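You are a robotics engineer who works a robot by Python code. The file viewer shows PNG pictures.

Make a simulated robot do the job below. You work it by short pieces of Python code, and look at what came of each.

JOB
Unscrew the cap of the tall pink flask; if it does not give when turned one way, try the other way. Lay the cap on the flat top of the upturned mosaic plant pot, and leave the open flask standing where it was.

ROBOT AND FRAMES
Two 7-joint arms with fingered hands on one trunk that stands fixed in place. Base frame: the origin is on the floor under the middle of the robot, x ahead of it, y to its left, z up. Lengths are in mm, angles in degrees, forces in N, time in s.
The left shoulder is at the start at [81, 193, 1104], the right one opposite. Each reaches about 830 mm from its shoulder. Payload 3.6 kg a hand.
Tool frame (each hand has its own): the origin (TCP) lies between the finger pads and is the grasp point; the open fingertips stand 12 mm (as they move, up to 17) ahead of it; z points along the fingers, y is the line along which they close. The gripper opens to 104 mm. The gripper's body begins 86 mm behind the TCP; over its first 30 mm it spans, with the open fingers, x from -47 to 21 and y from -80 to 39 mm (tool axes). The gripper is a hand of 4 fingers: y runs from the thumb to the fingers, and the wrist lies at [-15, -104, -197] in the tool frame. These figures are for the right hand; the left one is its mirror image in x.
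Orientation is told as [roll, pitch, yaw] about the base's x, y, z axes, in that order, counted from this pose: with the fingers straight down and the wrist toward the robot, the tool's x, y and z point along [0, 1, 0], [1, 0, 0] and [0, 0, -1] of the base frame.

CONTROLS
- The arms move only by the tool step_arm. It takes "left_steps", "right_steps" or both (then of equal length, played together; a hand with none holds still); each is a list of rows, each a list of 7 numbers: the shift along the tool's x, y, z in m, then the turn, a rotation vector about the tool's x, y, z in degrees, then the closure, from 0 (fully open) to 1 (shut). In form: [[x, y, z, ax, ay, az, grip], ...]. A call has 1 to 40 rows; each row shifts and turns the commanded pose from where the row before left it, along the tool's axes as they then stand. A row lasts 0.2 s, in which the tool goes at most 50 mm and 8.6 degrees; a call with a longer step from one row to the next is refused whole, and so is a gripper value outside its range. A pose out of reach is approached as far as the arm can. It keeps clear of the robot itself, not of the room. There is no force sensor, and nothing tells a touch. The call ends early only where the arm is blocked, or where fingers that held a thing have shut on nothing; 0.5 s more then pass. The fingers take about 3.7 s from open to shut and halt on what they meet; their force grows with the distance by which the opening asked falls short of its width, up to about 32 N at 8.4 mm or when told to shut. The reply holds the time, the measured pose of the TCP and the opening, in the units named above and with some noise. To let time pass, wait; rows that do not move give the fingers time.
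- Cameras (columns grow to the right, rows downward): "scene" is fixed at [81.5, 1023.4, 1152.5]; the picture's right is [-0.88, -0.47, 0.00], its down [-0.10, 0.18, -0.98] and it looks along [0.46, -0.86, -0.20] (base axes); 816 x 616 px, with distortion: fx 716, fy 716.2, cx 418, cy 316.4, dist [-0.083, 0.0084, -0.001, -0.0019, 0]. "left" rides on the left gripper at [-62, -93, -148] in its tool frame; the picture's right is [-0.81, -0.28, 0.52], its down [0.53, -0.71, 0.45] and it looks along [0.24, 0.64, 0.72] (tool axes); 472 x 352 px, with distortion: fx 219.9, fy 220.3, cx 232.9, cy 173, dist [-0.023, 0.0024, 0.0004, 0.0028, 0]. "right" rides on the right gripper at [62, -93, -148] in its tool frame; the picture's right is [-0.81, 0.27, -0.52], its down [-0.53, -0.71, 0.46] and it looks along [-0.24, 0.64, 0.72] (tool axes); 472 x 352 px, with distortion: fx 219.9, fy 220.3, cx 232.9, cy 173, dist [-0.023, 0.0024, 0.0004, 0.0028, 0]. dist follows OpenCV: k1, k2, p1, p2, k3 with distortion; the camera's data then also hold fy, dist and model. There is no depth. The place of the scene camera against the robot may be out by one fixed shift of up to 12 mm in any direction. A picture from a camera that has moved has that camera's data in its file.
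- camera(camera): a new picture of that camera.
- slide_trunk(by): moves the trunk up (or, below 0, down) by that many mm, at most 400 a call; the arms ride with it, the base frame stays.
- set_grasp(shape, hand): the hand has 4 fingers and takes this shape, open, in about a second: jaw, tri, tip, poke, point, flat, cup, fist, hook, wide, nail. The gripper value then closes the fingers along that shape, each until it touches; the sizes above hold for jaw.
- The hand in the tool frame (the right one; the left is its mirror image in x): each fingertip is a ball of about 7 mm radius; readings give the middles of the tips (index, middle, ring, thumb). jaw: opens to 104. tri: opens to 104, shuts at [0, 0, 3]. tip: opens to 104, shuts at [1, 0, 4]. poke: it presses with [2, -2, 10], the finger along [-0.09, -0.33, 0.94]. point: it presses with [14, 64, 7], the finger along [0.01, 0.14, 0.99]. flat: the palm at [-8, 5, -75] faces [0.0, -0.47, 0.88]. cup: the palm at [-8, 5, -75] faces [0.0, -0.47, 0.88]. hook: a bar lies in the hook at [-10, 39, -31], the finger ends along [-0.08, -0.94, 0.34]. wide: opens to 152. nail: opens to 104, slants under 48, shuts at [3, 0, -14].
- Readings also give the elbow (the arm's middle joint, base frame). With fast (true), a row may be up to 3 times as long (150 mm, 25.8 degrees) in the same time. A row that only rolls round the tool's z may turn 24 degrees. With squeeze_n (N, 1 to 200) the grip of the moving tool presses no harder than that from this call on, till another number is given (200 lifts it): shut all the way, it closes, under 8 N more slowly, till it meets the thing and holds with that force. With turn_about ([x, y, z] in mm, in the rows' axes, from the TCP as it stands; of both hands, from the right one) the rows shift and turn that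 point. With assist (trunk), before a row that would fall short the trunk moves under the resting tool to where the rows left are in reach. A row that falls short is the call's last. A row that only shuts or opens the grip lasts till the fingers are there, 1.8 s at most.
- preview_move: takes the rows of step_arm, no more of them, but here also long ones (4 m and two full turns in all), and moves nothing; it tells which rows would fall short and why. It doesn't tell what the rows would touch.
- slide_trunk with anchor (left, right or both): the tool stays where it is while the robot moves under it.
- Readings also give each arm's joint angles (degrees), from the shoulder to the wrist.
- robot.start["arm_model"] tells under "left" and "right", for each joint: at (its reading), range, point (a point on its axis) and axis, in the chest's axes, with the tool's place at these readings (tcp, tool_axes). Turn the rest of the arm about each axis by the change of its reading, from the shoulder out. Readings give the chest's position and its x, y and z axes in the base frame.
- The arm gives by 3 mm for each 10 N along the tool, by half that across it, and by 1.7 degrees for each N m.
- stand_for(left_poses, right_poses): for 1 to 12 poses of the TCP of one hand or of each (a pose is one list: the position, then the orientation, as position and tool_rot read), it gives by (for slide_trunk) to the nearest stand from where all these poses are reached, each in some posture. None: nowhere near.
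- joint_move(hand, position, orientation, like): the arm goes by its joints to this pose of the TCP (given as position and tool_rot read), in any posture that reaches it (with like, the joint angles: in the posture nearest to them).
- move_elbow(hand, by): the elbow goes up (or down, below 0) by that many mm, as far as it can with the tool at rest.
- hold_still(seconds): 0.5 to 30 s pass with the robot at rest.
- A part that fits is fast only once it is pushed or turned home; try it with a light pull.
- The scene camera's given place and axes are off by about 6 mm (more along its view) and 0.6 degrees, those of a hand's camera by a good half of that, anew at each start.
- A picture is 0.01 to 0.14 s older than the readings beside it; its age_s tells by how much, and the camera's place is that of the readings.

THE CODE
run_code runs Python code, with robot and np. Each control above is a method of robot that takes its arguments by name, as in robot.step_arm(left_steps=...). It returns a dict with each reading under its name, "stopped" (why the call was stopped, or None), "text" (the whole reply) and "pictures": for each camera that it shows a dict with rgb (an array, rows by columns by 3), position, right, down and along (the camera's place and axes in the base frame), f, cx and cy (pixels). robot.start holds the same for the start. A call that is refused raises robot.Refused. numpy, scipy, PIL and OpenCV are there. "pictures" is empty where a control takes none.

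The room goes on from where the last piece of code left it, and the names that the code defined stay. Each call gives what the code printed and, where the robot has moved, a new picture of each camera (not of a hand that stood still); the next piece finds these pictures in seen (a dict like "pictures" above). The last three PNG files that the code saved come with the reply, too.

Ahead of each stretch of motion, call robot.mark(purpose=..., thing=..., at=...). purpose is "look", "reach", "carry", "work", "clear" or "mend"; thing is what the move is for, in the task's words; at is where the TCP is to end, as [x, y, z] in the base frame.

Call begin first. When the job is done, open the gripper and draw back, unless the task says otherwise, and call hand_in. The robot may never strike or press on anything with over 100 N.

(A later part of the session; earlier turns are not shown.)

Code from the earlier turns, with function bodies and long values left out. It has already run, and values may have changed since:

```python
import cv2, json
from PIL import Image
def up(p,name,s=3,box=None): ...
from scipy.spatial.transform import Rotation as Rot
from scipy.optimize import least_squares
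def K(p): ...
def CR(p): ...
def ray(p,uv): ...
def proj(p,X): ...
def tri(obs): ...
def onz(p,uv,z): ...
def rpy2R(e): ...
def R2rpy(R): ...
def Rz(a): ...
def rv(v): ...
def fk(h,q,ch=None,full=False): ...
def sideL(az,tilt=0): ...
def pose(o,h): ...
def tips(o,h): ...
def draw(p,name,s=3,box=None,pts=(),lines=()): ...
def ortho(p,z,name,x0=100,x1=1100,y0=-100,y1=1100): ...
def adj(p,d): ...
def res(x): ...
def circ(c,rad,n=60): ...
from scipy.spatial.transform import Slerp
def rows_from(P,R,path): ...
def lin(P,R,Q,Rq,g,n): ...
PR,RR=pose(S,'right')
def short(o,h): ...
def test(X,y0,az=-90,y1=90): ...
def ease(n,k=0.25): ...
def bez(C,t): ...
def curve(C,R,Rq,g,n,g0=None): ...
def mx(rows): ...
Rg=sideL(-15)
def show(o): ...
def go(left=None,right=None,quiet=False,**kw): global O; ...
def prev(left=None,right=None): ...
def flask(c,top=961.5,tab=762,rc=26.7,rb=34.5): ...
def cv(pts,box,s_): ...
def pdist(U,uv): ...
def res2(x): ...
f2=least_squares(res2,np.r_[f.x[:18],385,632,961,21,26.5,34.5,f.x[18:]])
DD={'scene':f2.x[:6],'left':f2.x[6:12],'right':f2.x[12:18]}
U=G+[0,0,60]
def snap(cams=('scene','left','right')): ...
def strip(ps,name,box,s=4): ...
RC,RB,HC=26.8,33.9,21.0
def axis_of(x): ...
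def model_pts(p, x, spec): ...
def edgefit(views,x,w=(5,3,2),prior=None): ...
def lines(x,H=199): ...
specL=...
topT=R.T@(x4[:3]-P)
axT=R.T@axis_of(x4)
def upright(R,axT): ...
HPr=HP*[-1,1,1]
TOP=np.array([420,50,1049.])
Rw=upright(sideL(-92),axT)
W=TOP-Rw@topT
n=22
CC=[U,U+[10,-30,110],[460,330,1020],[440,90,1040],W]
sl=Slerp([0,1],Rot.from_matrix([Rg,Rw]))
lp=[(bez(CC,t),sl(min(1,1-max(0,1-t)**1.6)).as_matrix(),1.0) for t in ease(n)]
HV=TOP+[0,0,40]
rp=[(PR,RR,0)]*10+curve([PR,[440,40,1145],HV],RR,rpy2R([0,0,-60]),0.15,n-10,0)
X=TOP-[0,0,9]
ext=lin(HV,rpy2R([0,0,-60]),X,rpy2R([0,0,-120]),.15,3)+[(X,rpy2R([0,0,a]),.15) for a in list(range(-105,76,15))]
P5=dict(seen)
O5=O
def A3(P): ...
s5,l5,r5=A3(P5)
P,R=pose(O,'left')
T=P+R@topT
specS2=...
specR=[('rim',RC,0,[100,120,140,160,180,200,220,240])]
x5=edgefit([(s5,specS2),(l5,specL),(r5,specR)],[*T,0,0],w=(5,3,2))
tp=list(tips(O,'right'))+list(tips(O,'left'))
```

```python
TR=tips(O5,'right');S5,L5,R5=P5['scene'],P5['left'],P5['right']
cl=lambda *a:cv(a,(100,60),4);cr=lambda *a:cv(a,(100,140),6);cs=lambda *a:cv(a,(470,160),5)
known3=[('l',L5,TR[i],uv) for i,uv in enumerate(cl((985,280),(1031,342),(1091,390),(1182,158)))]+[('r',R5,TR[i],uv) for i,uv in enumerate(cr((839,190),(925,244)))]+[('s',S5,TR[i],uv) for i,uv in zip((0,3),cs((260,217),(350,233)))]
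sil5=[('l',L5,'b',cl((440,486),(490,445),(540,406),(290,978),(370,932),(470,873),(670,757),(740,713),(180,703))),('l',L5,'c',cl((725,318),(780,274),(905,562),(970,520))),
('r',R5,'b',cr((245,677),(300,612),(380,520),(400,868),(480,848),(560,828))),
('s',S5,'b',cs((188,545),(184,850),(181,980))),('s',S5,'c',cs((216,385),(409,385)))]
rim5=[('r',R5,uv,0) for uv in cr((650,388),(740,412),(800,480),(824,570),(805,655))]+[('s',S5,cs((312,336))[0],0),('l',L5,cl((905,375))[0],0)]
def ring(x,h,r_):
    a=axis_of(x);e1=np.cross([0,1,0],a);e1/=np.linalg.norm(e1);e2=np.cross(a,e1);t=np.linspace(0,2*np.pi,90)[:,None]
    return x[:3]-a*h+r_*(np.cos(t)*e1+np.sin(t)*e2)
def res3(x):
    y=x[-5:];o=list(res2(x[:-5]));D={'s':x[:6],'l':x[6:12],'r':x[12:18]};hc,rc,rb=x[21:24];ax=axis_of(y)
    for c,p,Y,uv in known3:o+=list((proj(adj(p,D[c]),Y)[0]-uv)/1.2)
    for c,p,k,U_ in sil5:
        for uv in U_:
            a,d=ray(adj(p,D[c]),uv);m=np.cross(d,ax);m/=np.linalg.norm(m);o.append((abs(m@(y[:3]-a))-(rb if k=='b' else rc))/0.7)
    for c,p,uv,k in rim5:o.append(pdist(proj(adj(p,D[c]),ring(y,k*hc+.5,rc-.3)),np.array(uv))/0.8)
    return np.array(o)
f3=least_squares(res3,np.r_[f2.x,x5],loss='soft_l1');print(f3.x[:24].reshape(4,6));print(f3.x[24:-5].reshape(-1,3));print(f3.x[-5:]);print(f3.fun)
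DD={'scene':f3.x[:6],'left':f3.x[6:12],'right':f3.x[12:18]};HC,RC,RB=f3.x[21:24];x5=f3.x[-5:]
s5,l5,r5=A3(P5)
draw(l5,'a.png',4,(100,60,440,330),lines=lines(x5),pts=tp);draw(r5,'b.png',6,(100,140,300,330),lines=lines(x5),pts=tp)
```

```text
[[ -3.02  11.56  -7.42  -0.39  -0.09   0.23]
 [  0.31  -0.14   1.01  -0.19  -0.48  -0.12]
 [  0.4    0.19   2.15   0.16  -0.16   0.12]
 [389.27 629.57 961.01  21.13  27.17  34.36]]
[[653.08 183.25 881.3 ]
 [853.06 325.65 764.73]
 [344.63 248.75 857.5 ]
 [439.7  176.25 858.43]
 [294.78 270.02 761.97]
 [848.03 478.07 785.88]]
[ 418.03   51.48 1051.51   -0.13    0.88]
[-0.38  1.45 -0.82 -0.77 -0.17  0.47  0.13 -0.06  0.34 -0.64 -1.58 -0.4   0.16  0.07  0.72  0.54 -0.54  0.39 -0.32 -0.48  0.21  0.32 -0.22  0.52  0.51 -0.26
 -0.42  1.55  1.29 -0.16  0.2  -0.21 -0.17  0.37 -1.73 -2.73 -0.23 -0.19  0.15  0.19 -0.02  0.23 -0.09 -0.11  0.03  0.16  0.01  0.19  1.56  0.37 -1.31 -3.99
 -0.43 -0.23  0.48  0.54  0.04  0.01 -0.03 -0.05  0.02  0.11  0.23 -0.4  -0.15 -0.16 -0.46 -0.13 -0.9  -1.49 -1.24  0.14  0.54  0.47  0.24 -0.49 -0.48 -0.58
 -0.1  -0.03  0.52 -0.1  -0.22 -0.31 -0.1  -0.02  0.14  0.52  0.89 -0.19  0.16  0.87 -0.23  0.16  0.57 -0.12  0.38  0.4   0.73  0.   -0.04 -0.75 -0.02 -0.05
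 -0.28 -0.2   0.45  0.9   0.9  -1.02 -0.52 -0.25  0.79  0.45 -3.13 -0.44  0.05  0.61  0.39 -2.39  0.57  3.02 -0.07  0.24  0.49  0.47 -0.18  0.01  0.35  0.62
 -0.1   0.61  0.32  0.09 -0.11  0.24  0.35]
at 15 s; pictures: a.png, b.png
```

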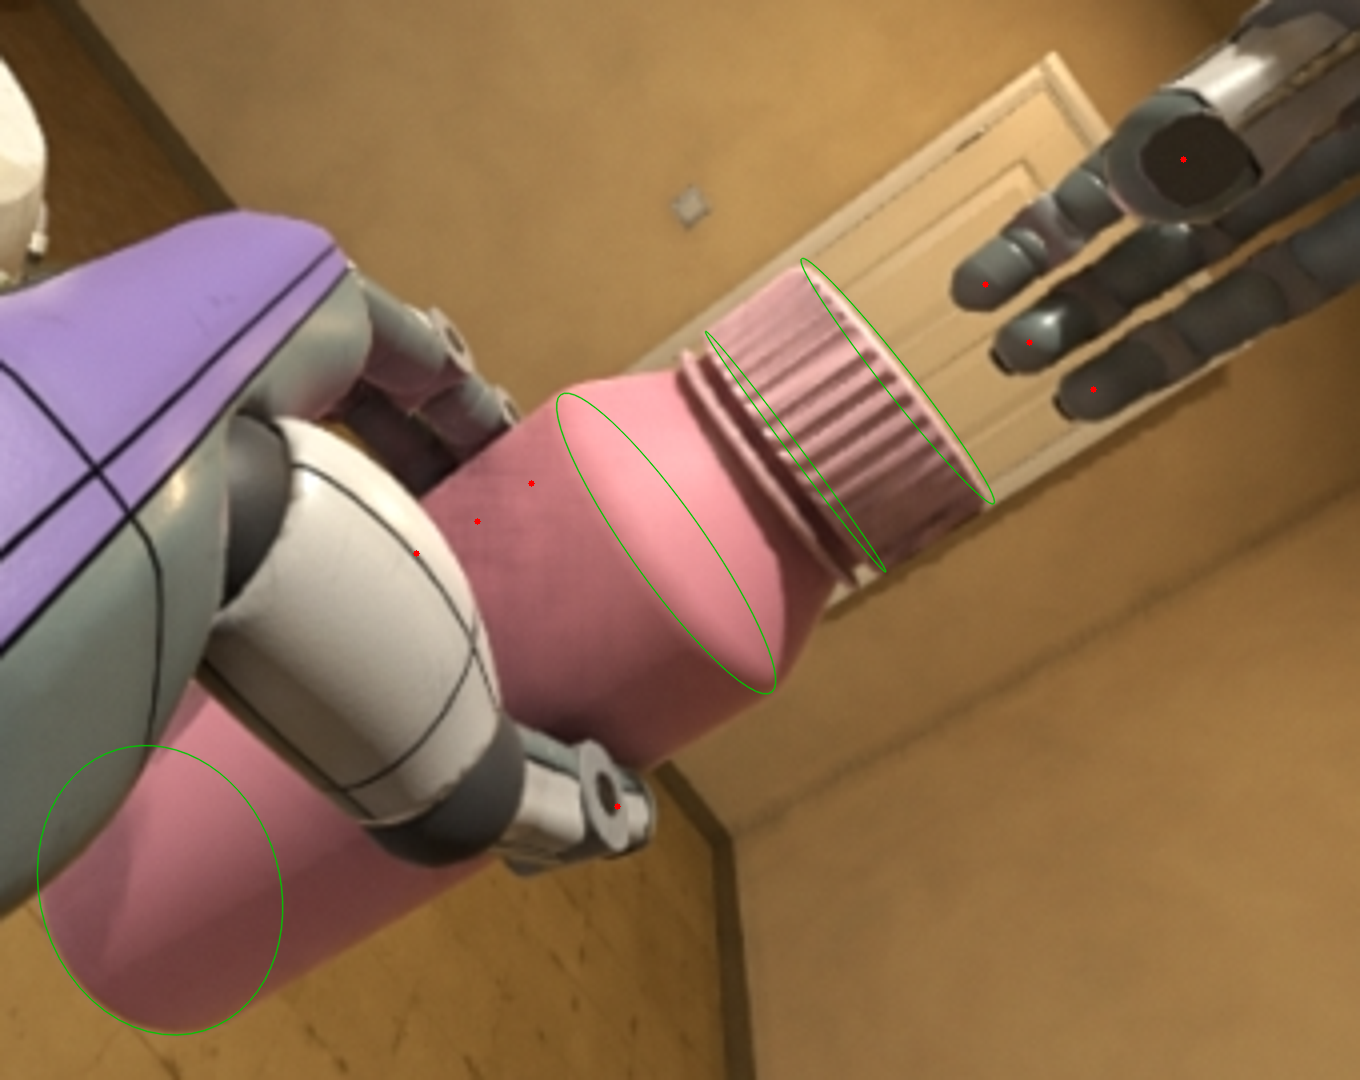

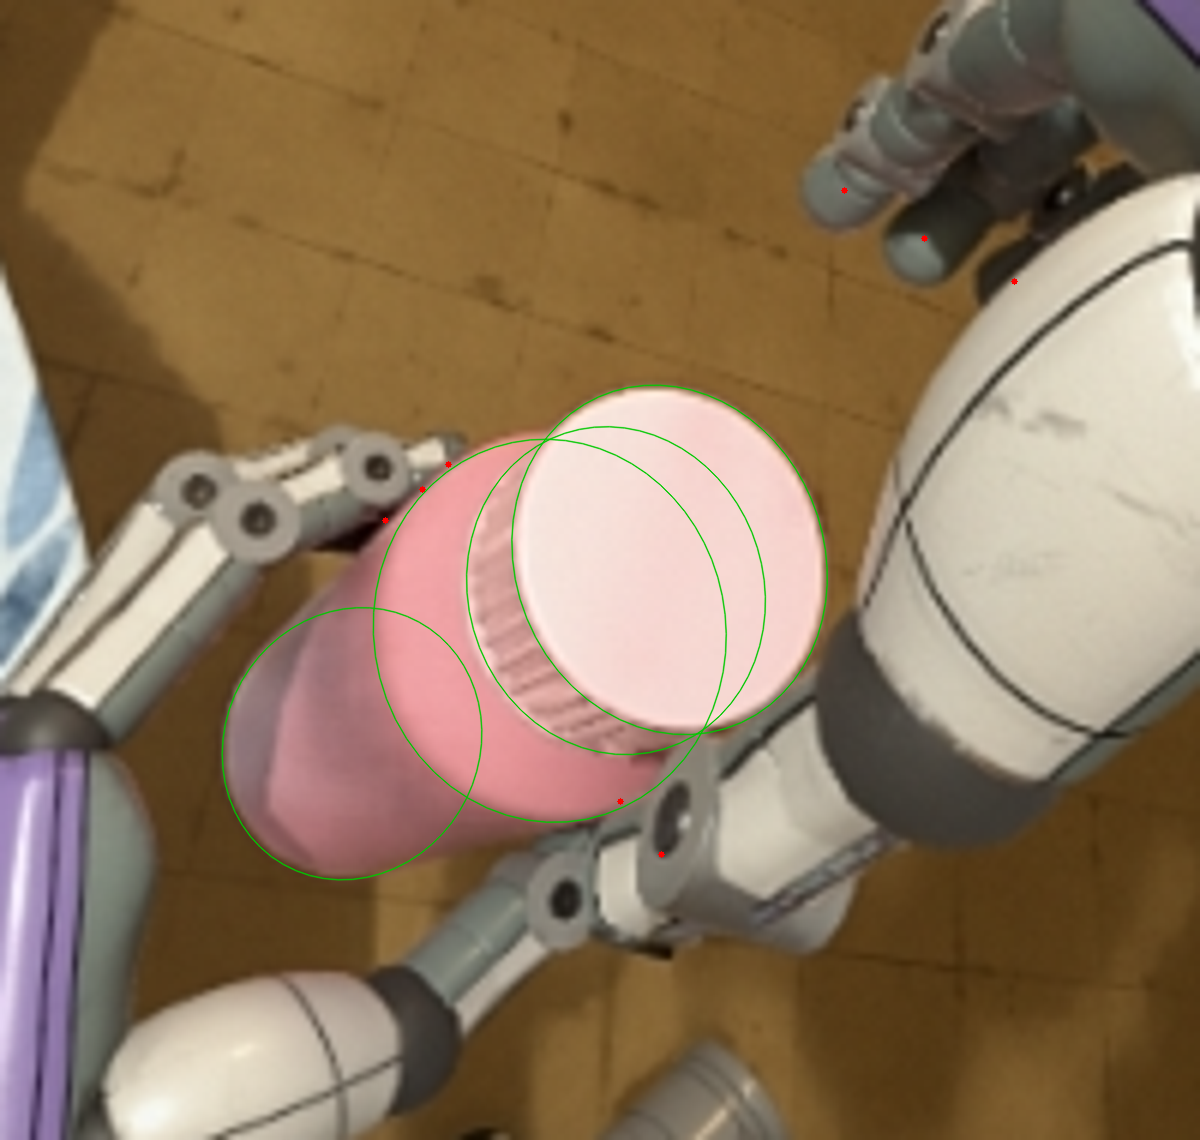

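```python
CAP=np.array([418.3,51.0,1043.]);OFF=np.array([-4.,0,0])
def cp(yaw,g,dz=0):
    R=rpy2R([0,0,yaw]);return (CAP+[0,0,dz]-R@OFF,R,g)
Q,Rq,_=cp(-115,0)
path=[cp(-60-55*t,.15,46*(1-t)**1.5) for t in np.minimum(ease(8),1)]
ok=prev(right=path);prev(right=path+[cp(a,.15) for a in range(-100,76,15)])
if ok:
    robot.mark(purpose='reach',thing='cap of the tall pink flask',at=Q.tolist())
    go(right=path+[cp(-115,1.0),cp(-115,1.0)]);print(tips(O,'right'))
```

```text
[array([8.9, 8.3])] every row is in reach
right fingertips at the last pose, as now bent (base frame): [[405.0, 0.0, 1039.0], [390.0, 7.0, 1039.0], [375.0, 13.0, 1043.0], [444.0, 96.0, 1040.0]]
[array([ 8.9, 15. ])] every row is in reach
right fingertips at the last pose, as now bent (base frame): [[431.0, 101.0, 1039.0], [447.0, 95.0, 1039.0], [461.0, 88.0, 1043.0], [392.0, 6.0, 1040.0]]
stopped None
time_s 19.6
left_position [418.8, 46.6, 970.1]
left_tool_rot [-87.5, -2.3, -2.0]
left_gripper_width 51.9
left_shape jaw
left_fingertips [[-5.0, 38.1, 3.5], [11.6, 37.5, 3.7], [28.1, 36.7, 0.3], [0.6, -38.2, 2.8]]
left_joint angles [26.3, 21.0, 2.1, 134.5, 79.7, -51.2, 46.0]
left_elbow [78.5, 305.0, 809.5]
right_position [420.7, 49.0, 1043.2]
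right_tool_rot [0.2, 0.1, -114.8]
right_gripper_width 40.0
right_shape jaw
right_fingertips [[6.8, 29.9, 4.0], [-10.9, 31.4, 3.4], [-26.6, 23.6, -0.1], [1.1, -28.6, 3.6]]
right_joint angles [159.6, -10.4, -113.3, 71.3, -42.3, 115.1, 4.1]
right_elbow [327.5, -109.7, 1282.5]
right joints allow a turn about the tool's z of [170.0, -190.0]
chest position [64.0, -0.1, 1115.9]
left err [-0.54 -1.08  0.39] [ 0.04 -0.27  0.05] w 51.9
right err [-1.23 -0.31  0.2 ] [ 0.01 -0.22  0.2 ] w 40.0
[[ 414.35   19.01 1039.17]
 [ 397.65   25.07 1039.71]
 [ 386.65   38.73 1043.17]
 [ 433.71   74.5  1039.65]]
at 20 s; pictures: scene, right
```

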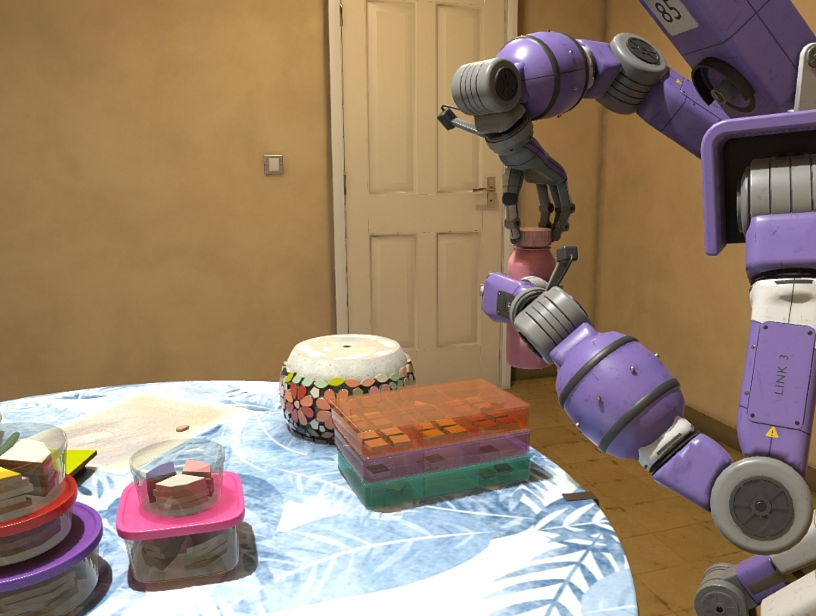

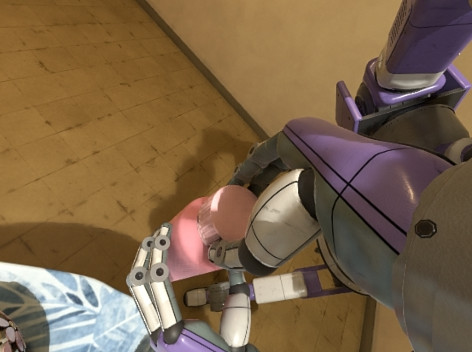

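```python
SN=[snap()];OG=O
robot.mark(purpose='work',thing='cap of the tall pink flask',at=cp(75,1)[0].tolist())
for a in ((-112.5,-110),(-107.5,-105),(-102.5,-100)):
    go(right=[cp(b,1.0) for b in a],quiet=True);print(O['right_fingertips'],O['left_fingertips']);SN.append(snap())
    if O['stopped']:break
strip([p['left'] for p in SN],'a.png',(230,100,380,240),3)
strip([p['right'] for p in SN],'b.png',(130,150,280,300),3)
```

```text
left err [-0.34  0.22 -0.01] [-0.05 -0.17  0.34] w 51.9
right err [ 0.84 -0.63  0.  ] [-0.01 -0.32 -0.3 ] w 40.1
[[5.6, 31.0, 3.1], [-10.9, 31.4, 3.4], [-26.6, 23.6, -0.1], [3.8, -28.4, 2.9]] [[-5.0, 38.1, 3.5], [11.6, 37.5, 3.7], [28.1, 36.7, 0.3], [0.6, -38.2, 2.5]]
left err [-0.44  0.32 -0.11] [ 0.05 -0.07  0.25] w 51.8
right err [-0.76  0.44  0.7 ] [-0.1   0.03 -0.7 ] w 39.3
[[5.1, 30.8, 3.9], [-11.6, 30.3, 4.5], [-26.6, 23.6, -0.1], [4.5, -28.5, 3.6]] [[-5.0, 38.1, 3.5], [11.6, 37.5, 3.7], [28.1, 36.7, 0.3], [0.6, -38.2, 2.5]]
left err [-0.04  0.52 -0.11] [0.06 0.13 0.95] w 51.4
right err [-0.54  0.09  0.7 ] [-0.36  0.27 -1.4 ] w 39.3
[[5.1, 30.8, 3.9], [-12.7, 29.7, 3.9], [-26.6, 23.6, -0.1], [6.1, -29.5, 2.8]] [[-5.0, 38.1, 3.5], [11.6, 37.5, 3.7], [28.1, 36.7, 0.3], [0.6, -38.2, 2.5]]
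at 22 s; pictures: scene, right, a.png, b.png
```

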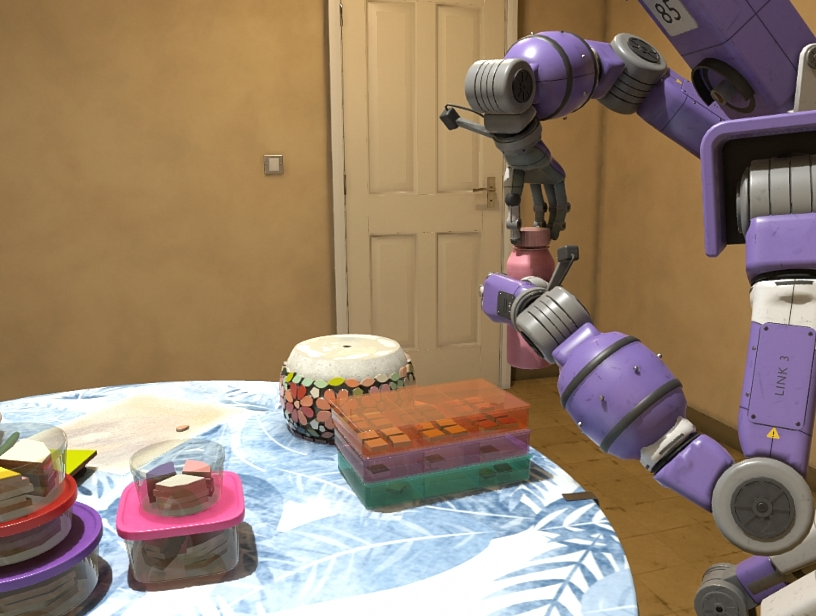

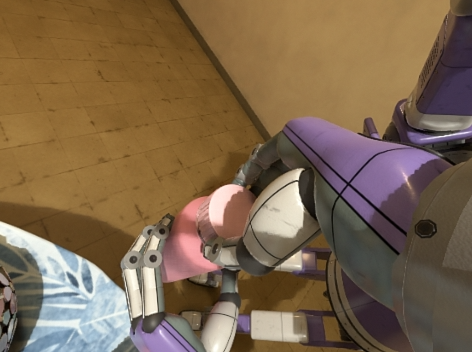

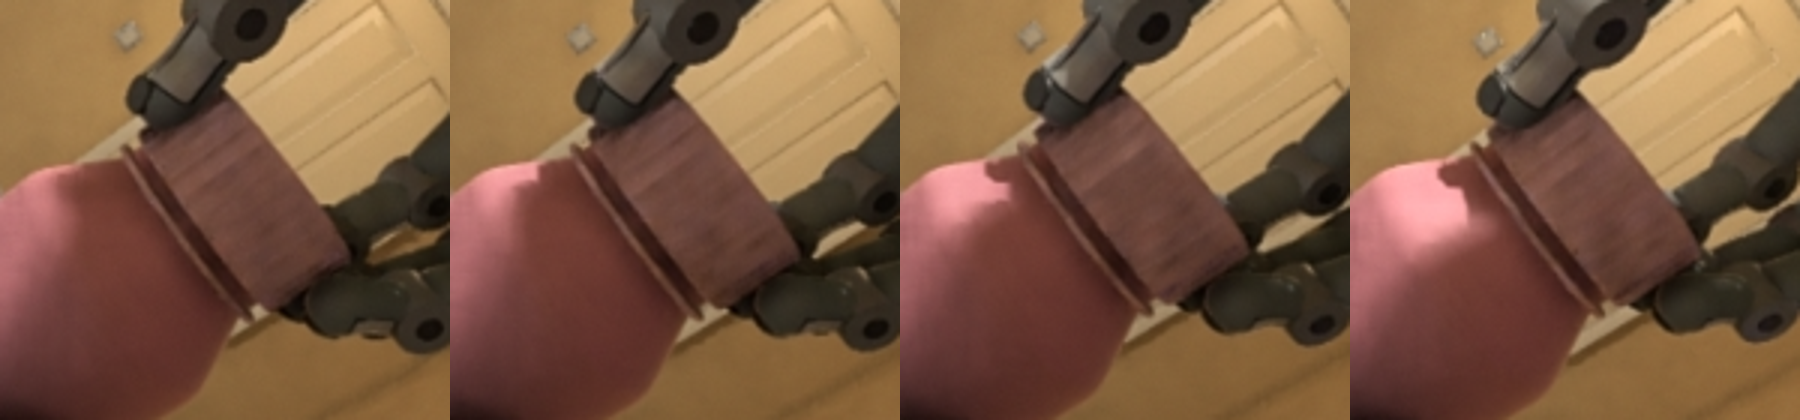

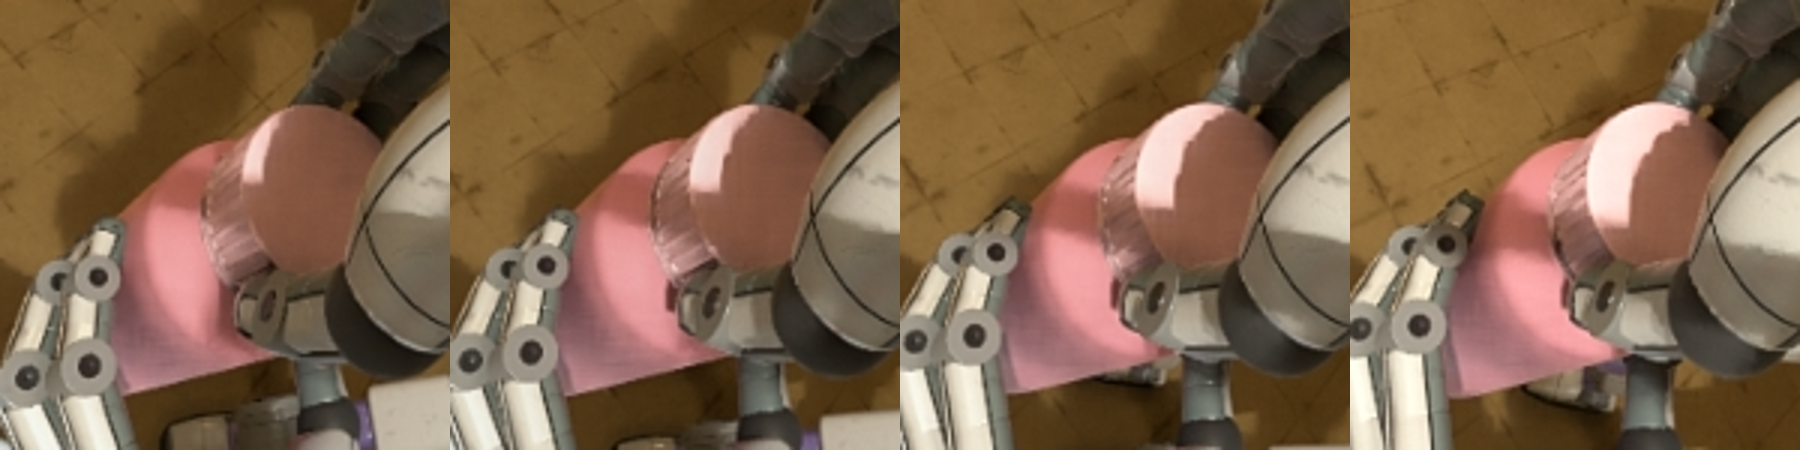

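```python
def avg(c,n=6):
    ps=[robot.camera(camera=c)['pictures'][c] for _ in range(n)];p=dict(ps[-1]);p['rgb']=np.mean([q['rgb'] for q in ps],0).round().astype(np.uint8);p['f32']=np.mean([q['rgb'] for q in ps],0);return p
PLc,RLc=pose(O5,'left');topT=RLc.T@(x5[:3]-PLc);axT=RLc.T@axis_of(x5)
def unwrap(p,x=None,cam=None,angs=np.arange(-70,70,.25),hs=np.arange(-4,34,.125),r_=None):
    x=x5 if x is None else x;cam=cam or l5;r_=r_ or RC
    T=np.array(x[:3]);a=axis_of(x);v=np.array(cam['position'])-T;v-=a*(v@a);e1=v/np.linalg.norm(v);e2=np.cross(a,e1)
    t=np.radians(angs)[None,:,None];Q=T-a*hs[:,None,None]+r_*(np.cos(t)*e1+np.sin(t)*e2)
    uv=proj(cam,Q.reshape(-1,3)).reshape(len(hs),len(angs),2).astype('f')
    return cv2.remap(p.get('f32',p['rgb']).astype('f'),uv[...,0],uv[...,1],cv2.INTER_CUBIC)
def ush(ps,name):
    o=[]
    for p in ps:
        u=unwrap(p).mean(2);m=np.median(u[60:180,150:450]);o.append(np.clip((u-m)/m*450+128,0,255)[::2])
    Image.fromarray(np.vstack(o).astype(np.uint8)).resize((1120,int(len(o)*152*1.5))).save(name)
SN[-1]['left']=avg('left')
go(right=[cp(-97.5,1.0),cp(-95,1.0)],quiet=True);print(O['right_fingertips'],O['left_fingertips']);SN.append(snap());SN[-1]['left']=avg('left')
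ush([p['left'] for p in SN],'a.png')
strip([p['left'] for p in SN[-2:]],'b.png',(230,100,380,240),5)
```

```text
left err [ 1.66  0.02 -0.01] [0.16 0.13 1.25] w 51.1
right err [ 0.22 -0.65  1.5 ] [ 0.13  0.29 -1.8 ] w 39.7
[[5.1, 30.8, 3.9], [-12.7, 29.7, 3.9], [-26.6, 23.6, -0.1], [4.9, -28.6, 3.1]] [[-5.0, 38.1, 3.5], [11.6, 37.5, 3.7], [28.1, 36.7, 0.3], [0.6, -38.2, 2.5]]
at 23 s; pictures: scene, right, a.png, b.png
```

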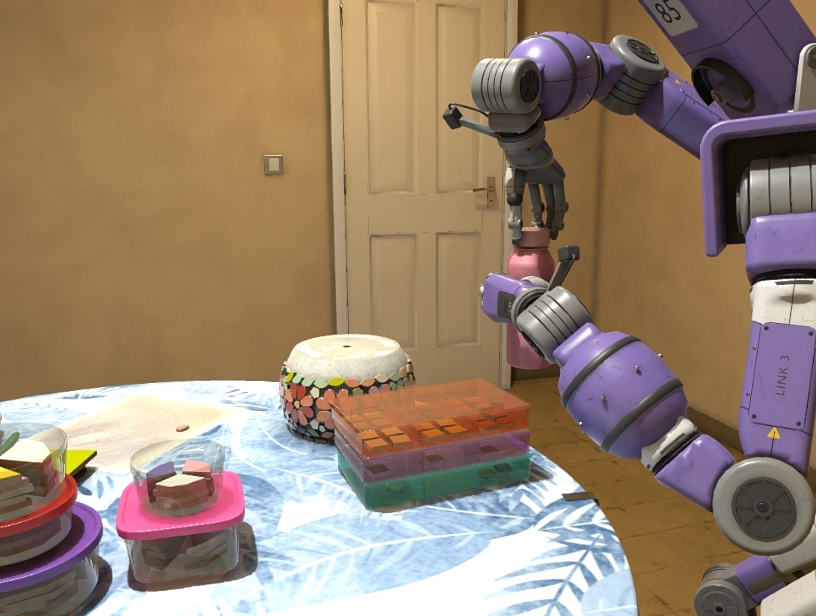

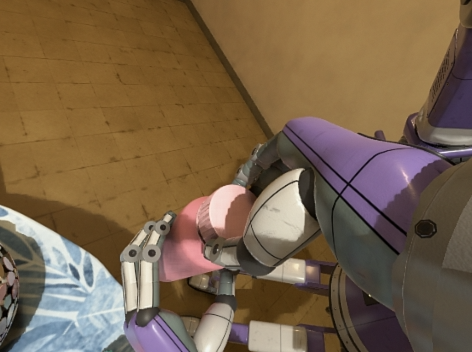

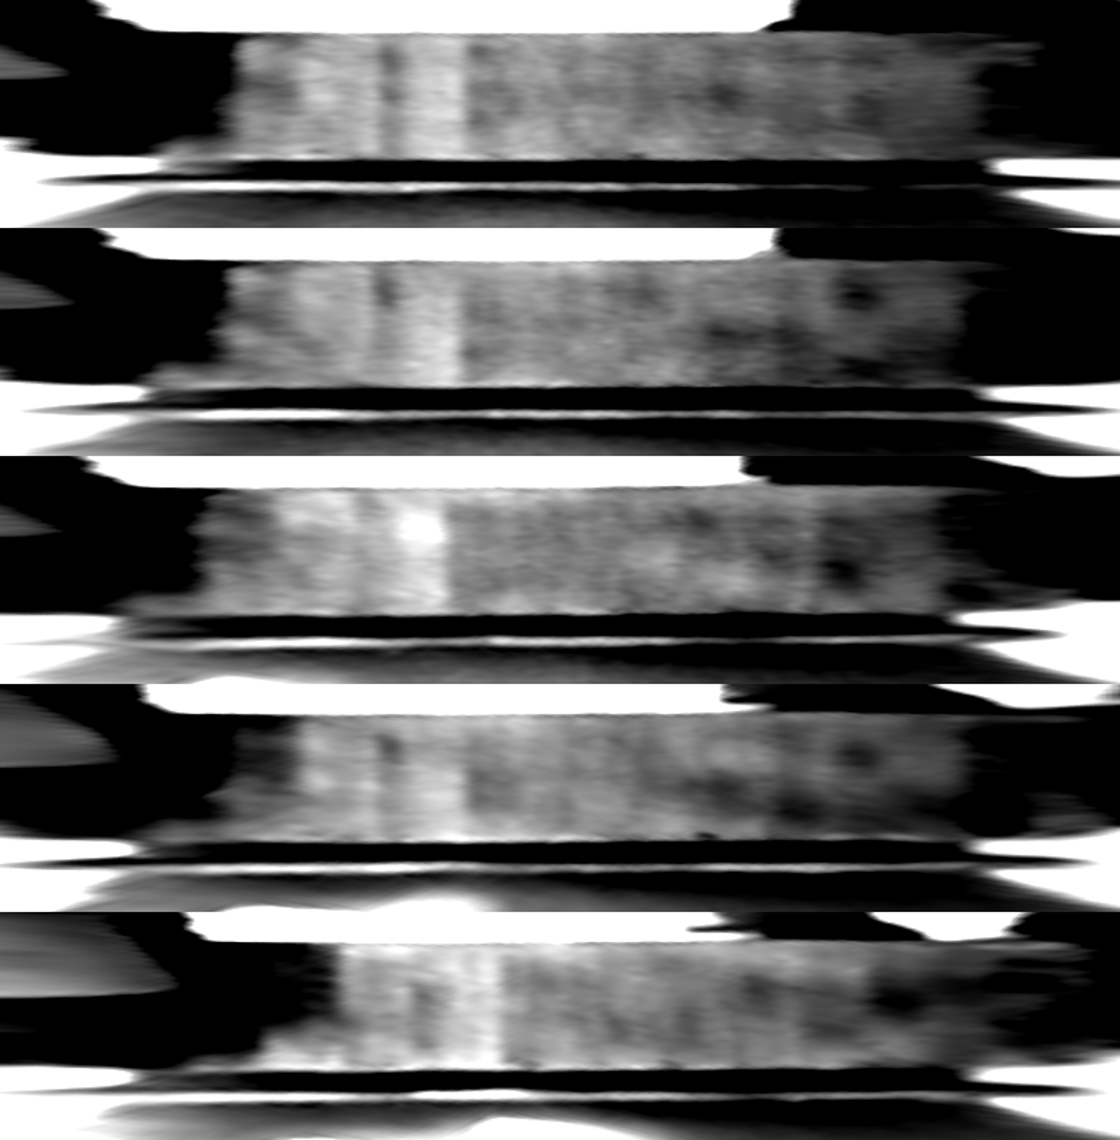

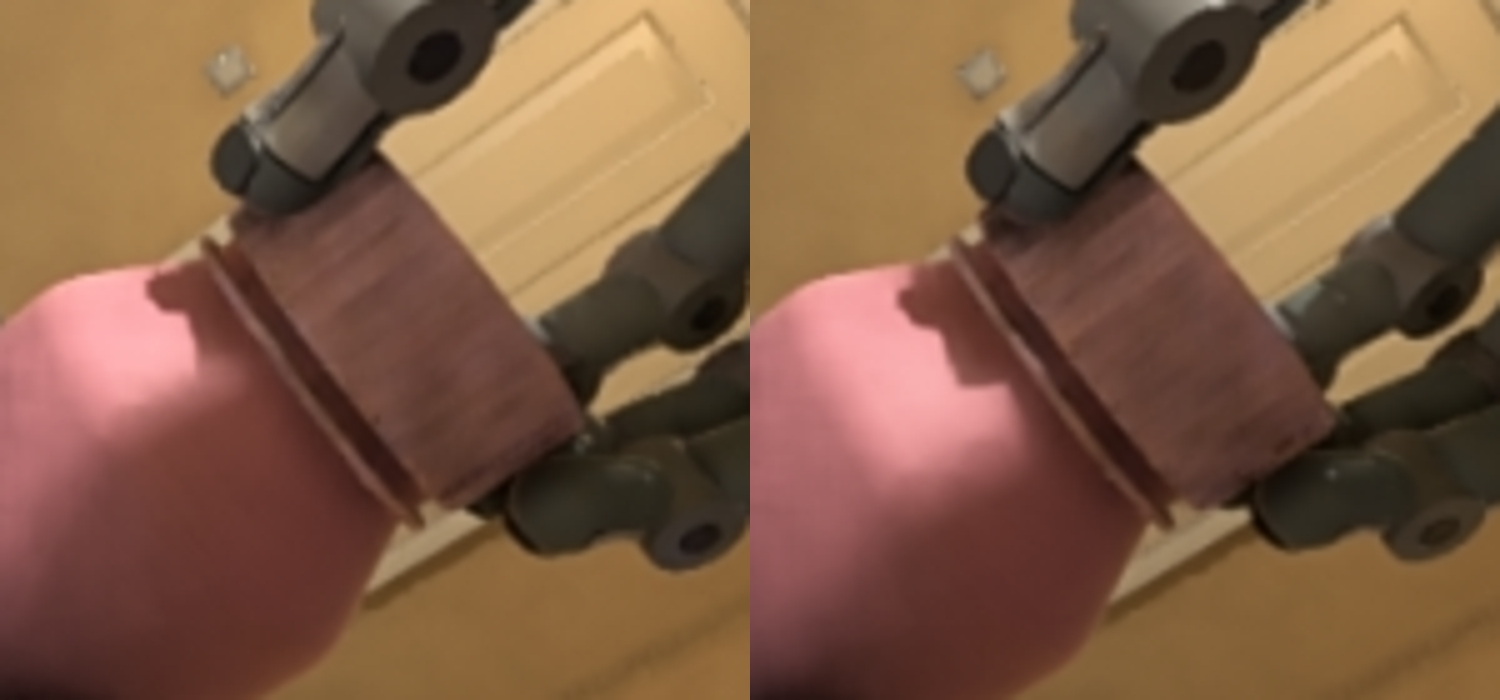

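```python
go(right=[cp(a,1.0) for a in(-92.3,-89.6,-87)],quiet=True);print(O['right_fingertips'],O['left_fingertips']);SN.append(snap())
ush([p['left'] for p in SN[-4:]],'a.png')
strip([p['left'] for p in (SN[0],SN[-2],SN[-1])],'b.png',(100,100,380,330),2.2)
strip([p['right'] for p in SN[-3:]],'c.png',(130,150,280,300),4)
```

```text
left err [-0.64 -0.28  0.29] [ 0.05 -0.17 -0.25] w 51.2
right err [ 1.71 -1.31 -0.6 ] [-0.29 -0.12  0.1 ] w 37.0
[[8.5, 27.1, 3.4], [-8.8, 32.5, 4.0], [-28.6, 26.7, 1.1], [-14.6, -28.6, 1.0]] [[-5.4, 37.0, 4.4], [10.9, 36.9, 3.7], [27.7, 38.2, -0.4], [2.7, -39.1, 2.9]]
at 24 s; pictures: scene, right, a.png, b.png, c.png
```

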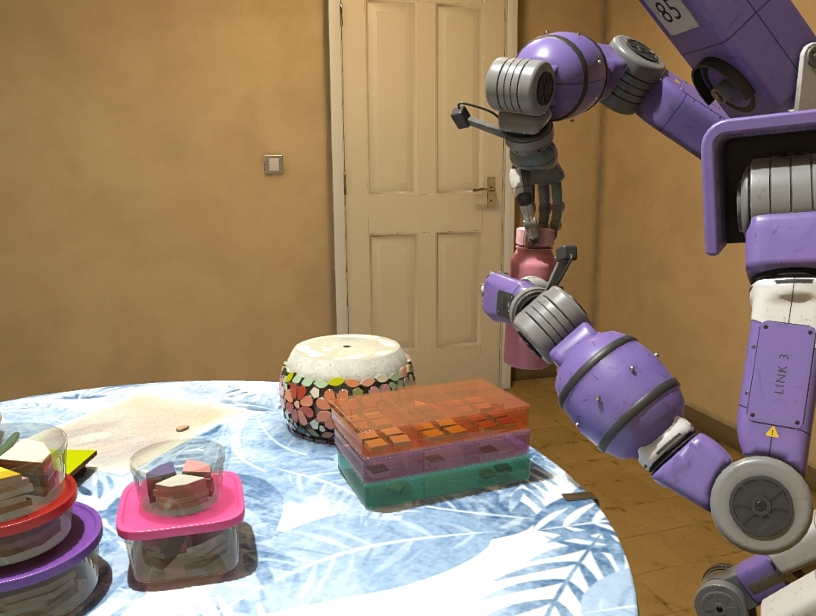

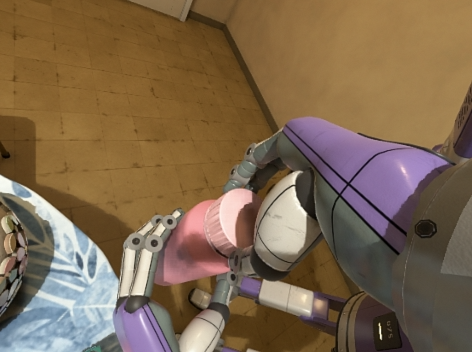

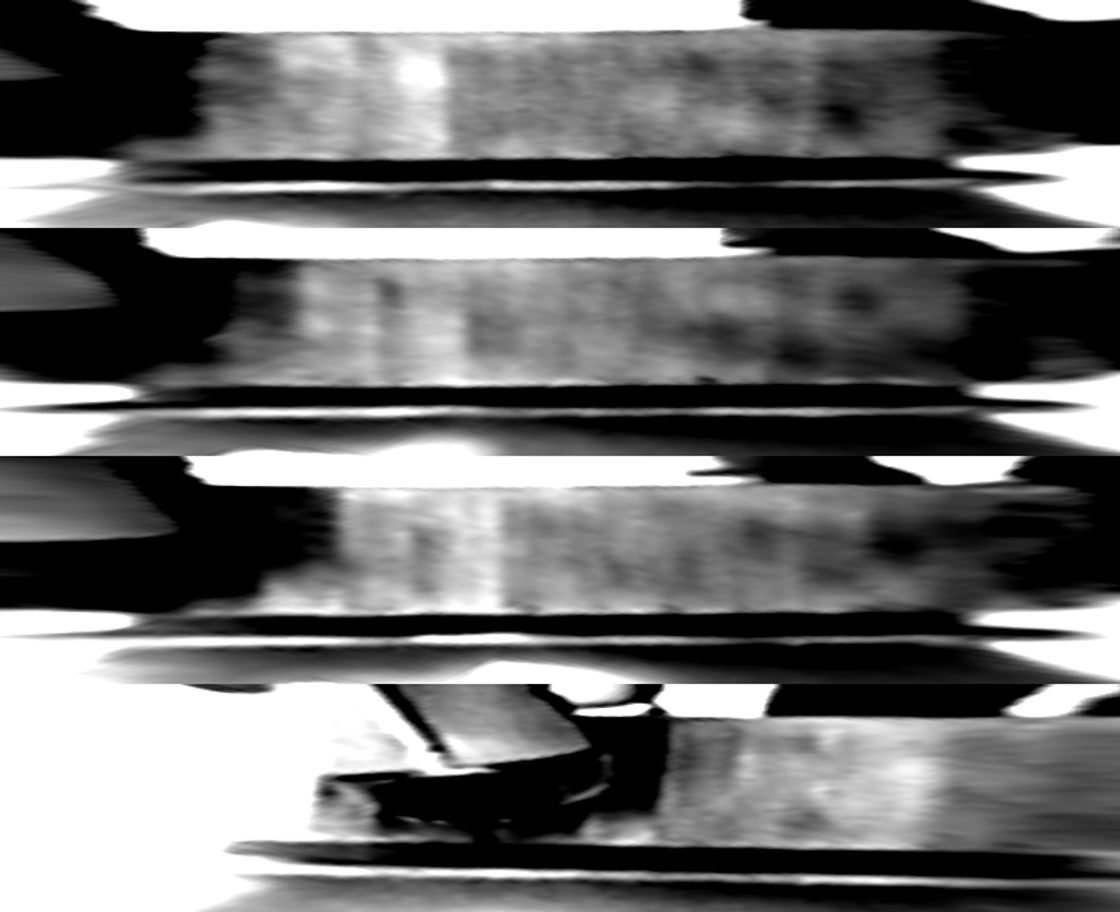

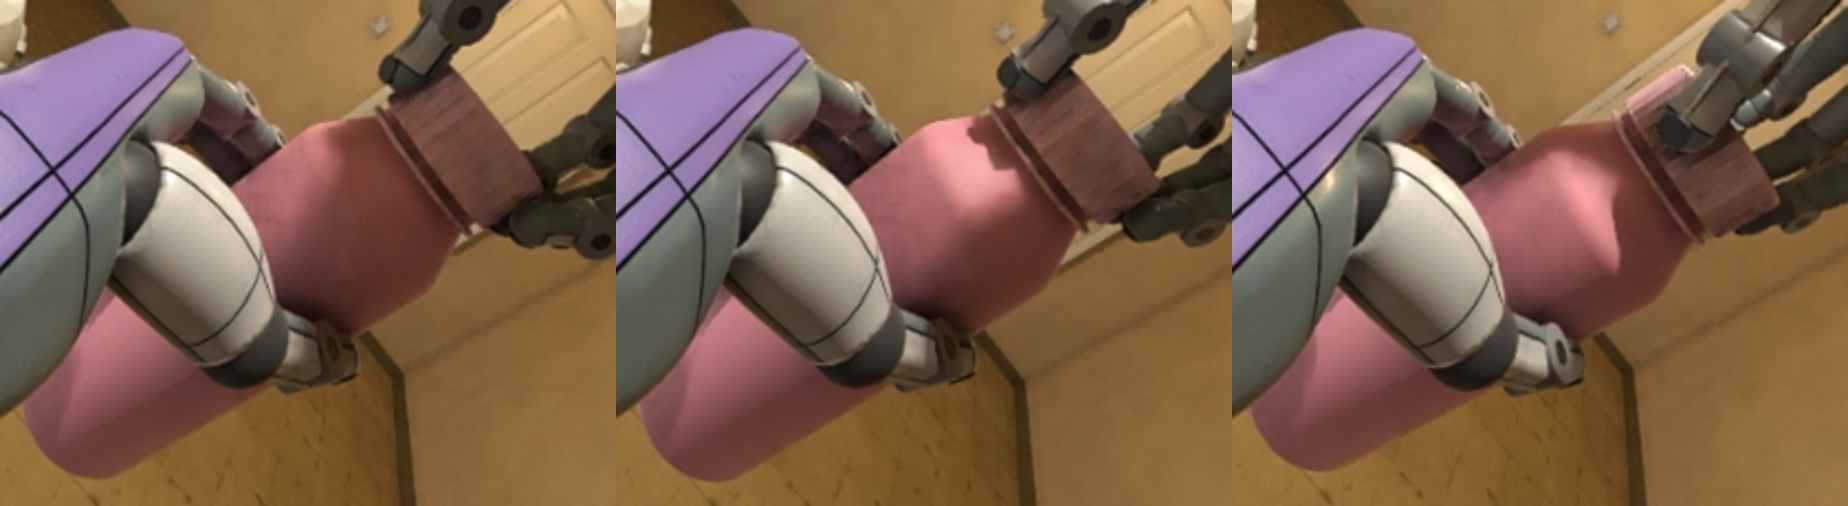

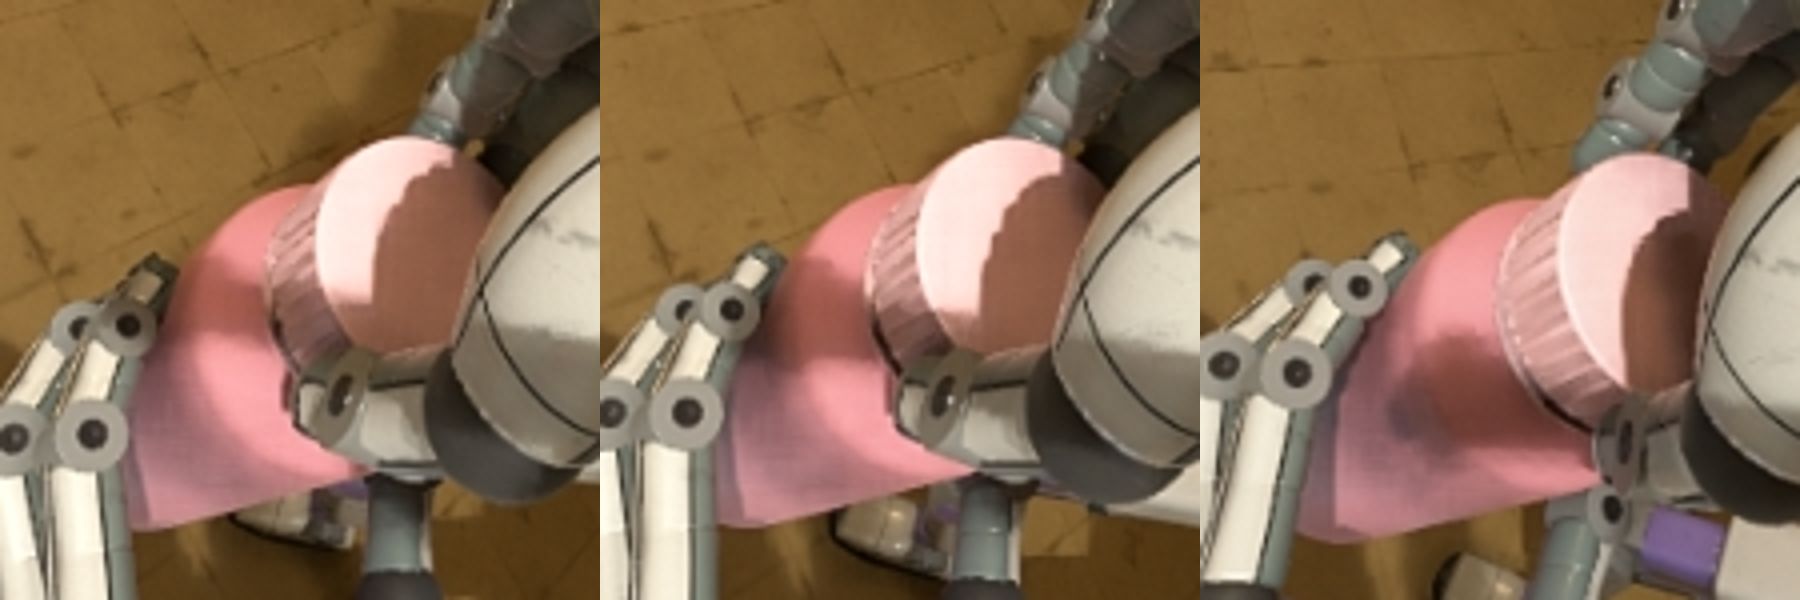

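```python
def capc(o):
    t=np.array(o['right_fingertips'])[:,:2]
    ff=least_squares(lambda x:np.linalg.norm(t-x[:2],axis=1)-x[2],[-4,0,31]);P,R=pose(o,'right');return ff.x,P+R@[ff.x[0],ff.x[1],0]
print(capc(OG),capc(O))
path=[]
for t in ease(4):
    OFF=np.array([-4-2*t,0,0]);path.append(cp(-87+30*t,1.0,0.5*t))
go(right=path,quiet=True,squeeze_n=15);print(O['right_fingertips'],O['left_fingertips']);print(capc(O));SN.append(snap())
strip([p['left'] for p in (SN[0],SN[-2],SN[-1])],'b.png',(100,100,380,330),2.2)
```

```text
(array([-5.13,  1.46, 30.72]), array([ 415.43,   49.83, 1043.18])) (array([-9.79,  1.92, 30.93]), array([ 414.33,   47.45, 1042.39]))
left err [ 1.16 -0.68 -0.31] [-0.04  0.13 -0.56] w 51.5
right err [-0.33  0.13 -0.5 ] [-0.31 -0.08  0.2 ] w 42.2
[[7.3, 28.8, 3.8], [-10.7, 29.9, 3.7], [-26.7, 22.1, -0.4], [-0.6, -30.7, 3.0]] [[-5.1, 37.7, 4.5], [11.0, 37.6, 3.8], [27.6, 37.8, 0.1], [-0.3, -38.5, 2.9]]
(array([-4.67, -0.03, 30.98]), array([ 419.07,   51.87, 1043.01]))
at 25 s; pictures: scene, right, b.png
```

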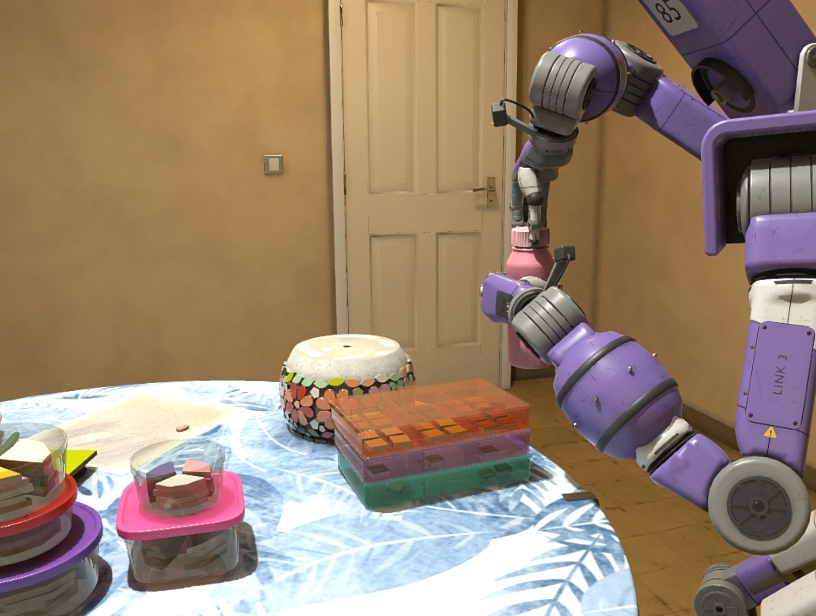

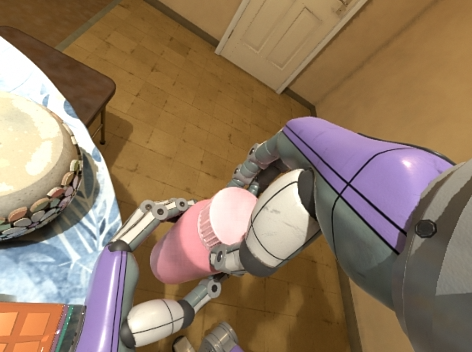

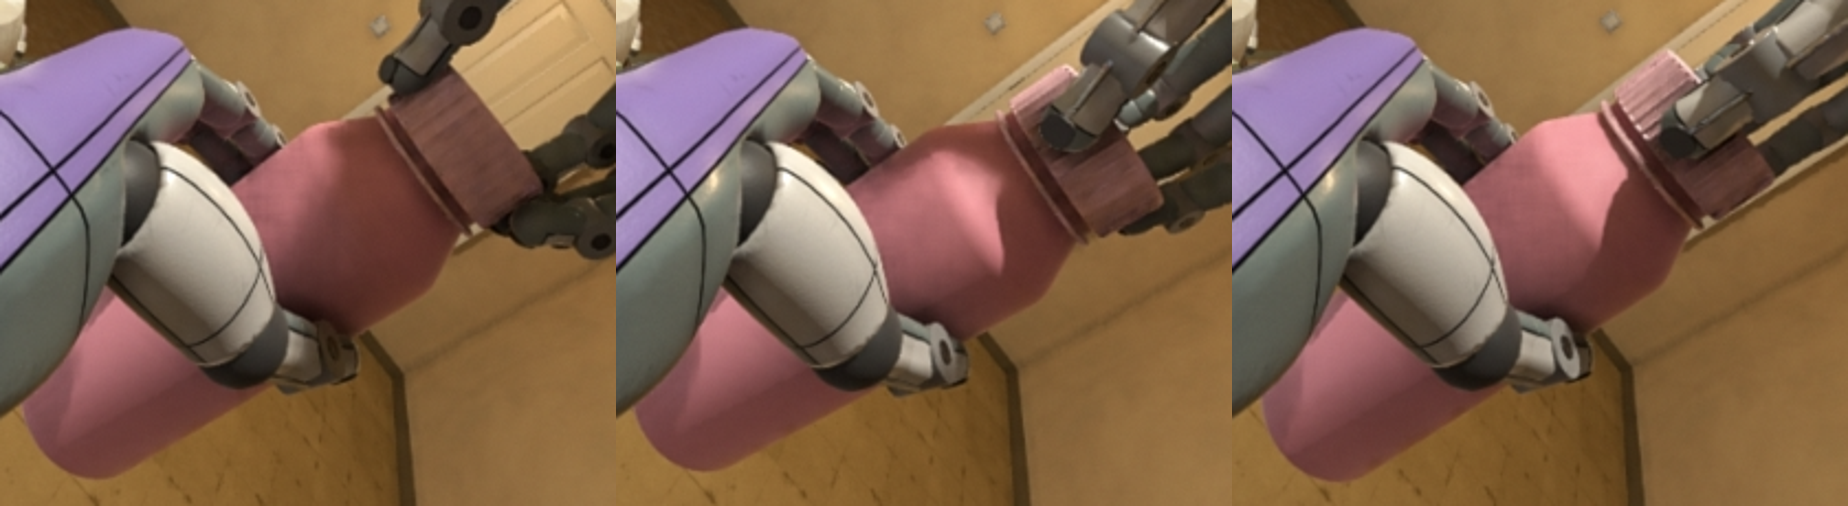

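```python
OFF=np.array([-4.7,0,0]);CAP=np.array([417.0,50.3,1043.])
path=[cp(-57+130*t,1.0,0.6+1.6*t) for t in ease(19,.15)]
if prev(right=path):
    go(right=path,quiet=True);print(O['right_fingertips'],O['left_fingertips'],O['right_joint angles']);print(capc(O));SN.append(snap())
    strip([p['left'] for p in (SN[0],SN[-2],SN[-1])],'b.png',(100,100,380,330),2.2)
    strip([p['left'] for p in (SN[0],SN[-1])],'c.png',(230,100,380,240),5)
    ush([p['left'] for p in (SN[0],SN[-2],SN[-1])],'a.png')
```

```text
[array([2.8, 7.6])] every row is in reach
right fingertips at the last pose, as now bent (base frame): [[414.0, 82.0, 1042.0], [432.0, 78.0, 1042.0], [445.0, 66.0, 1045.0], [404.0, 22.0, 1042.0]]
left err [-1.54 -0.48  0.69] [ 0.13 -0.58 -0.25] w 50.8
right err [ 0.49 -0.97 -0.4 ] [-0.1   0.03 -0.  ] w 42.8
[[7.3, 28.8, 3.8], [-10.7, 29.9, 3.7], [-28.3, 22.3, -0.9], [-0.3, -31.0, 2.6]] [[-6.8, 37.0, 4.1], [11.2, 37.8, 3.9], [27.6, 37.8, 0.1], [1.2, -39.2, 2.6]] [135.9, 31.5, -78.2, 115.1, -80.2, 65.8, -165.4]
(array([-5.82, -0.21, 31.36]), array([ 418.5 ,   48.79, 1044.8 ]))
at 30 s; pictures: scene, right, b.png, c.png, a.png
```

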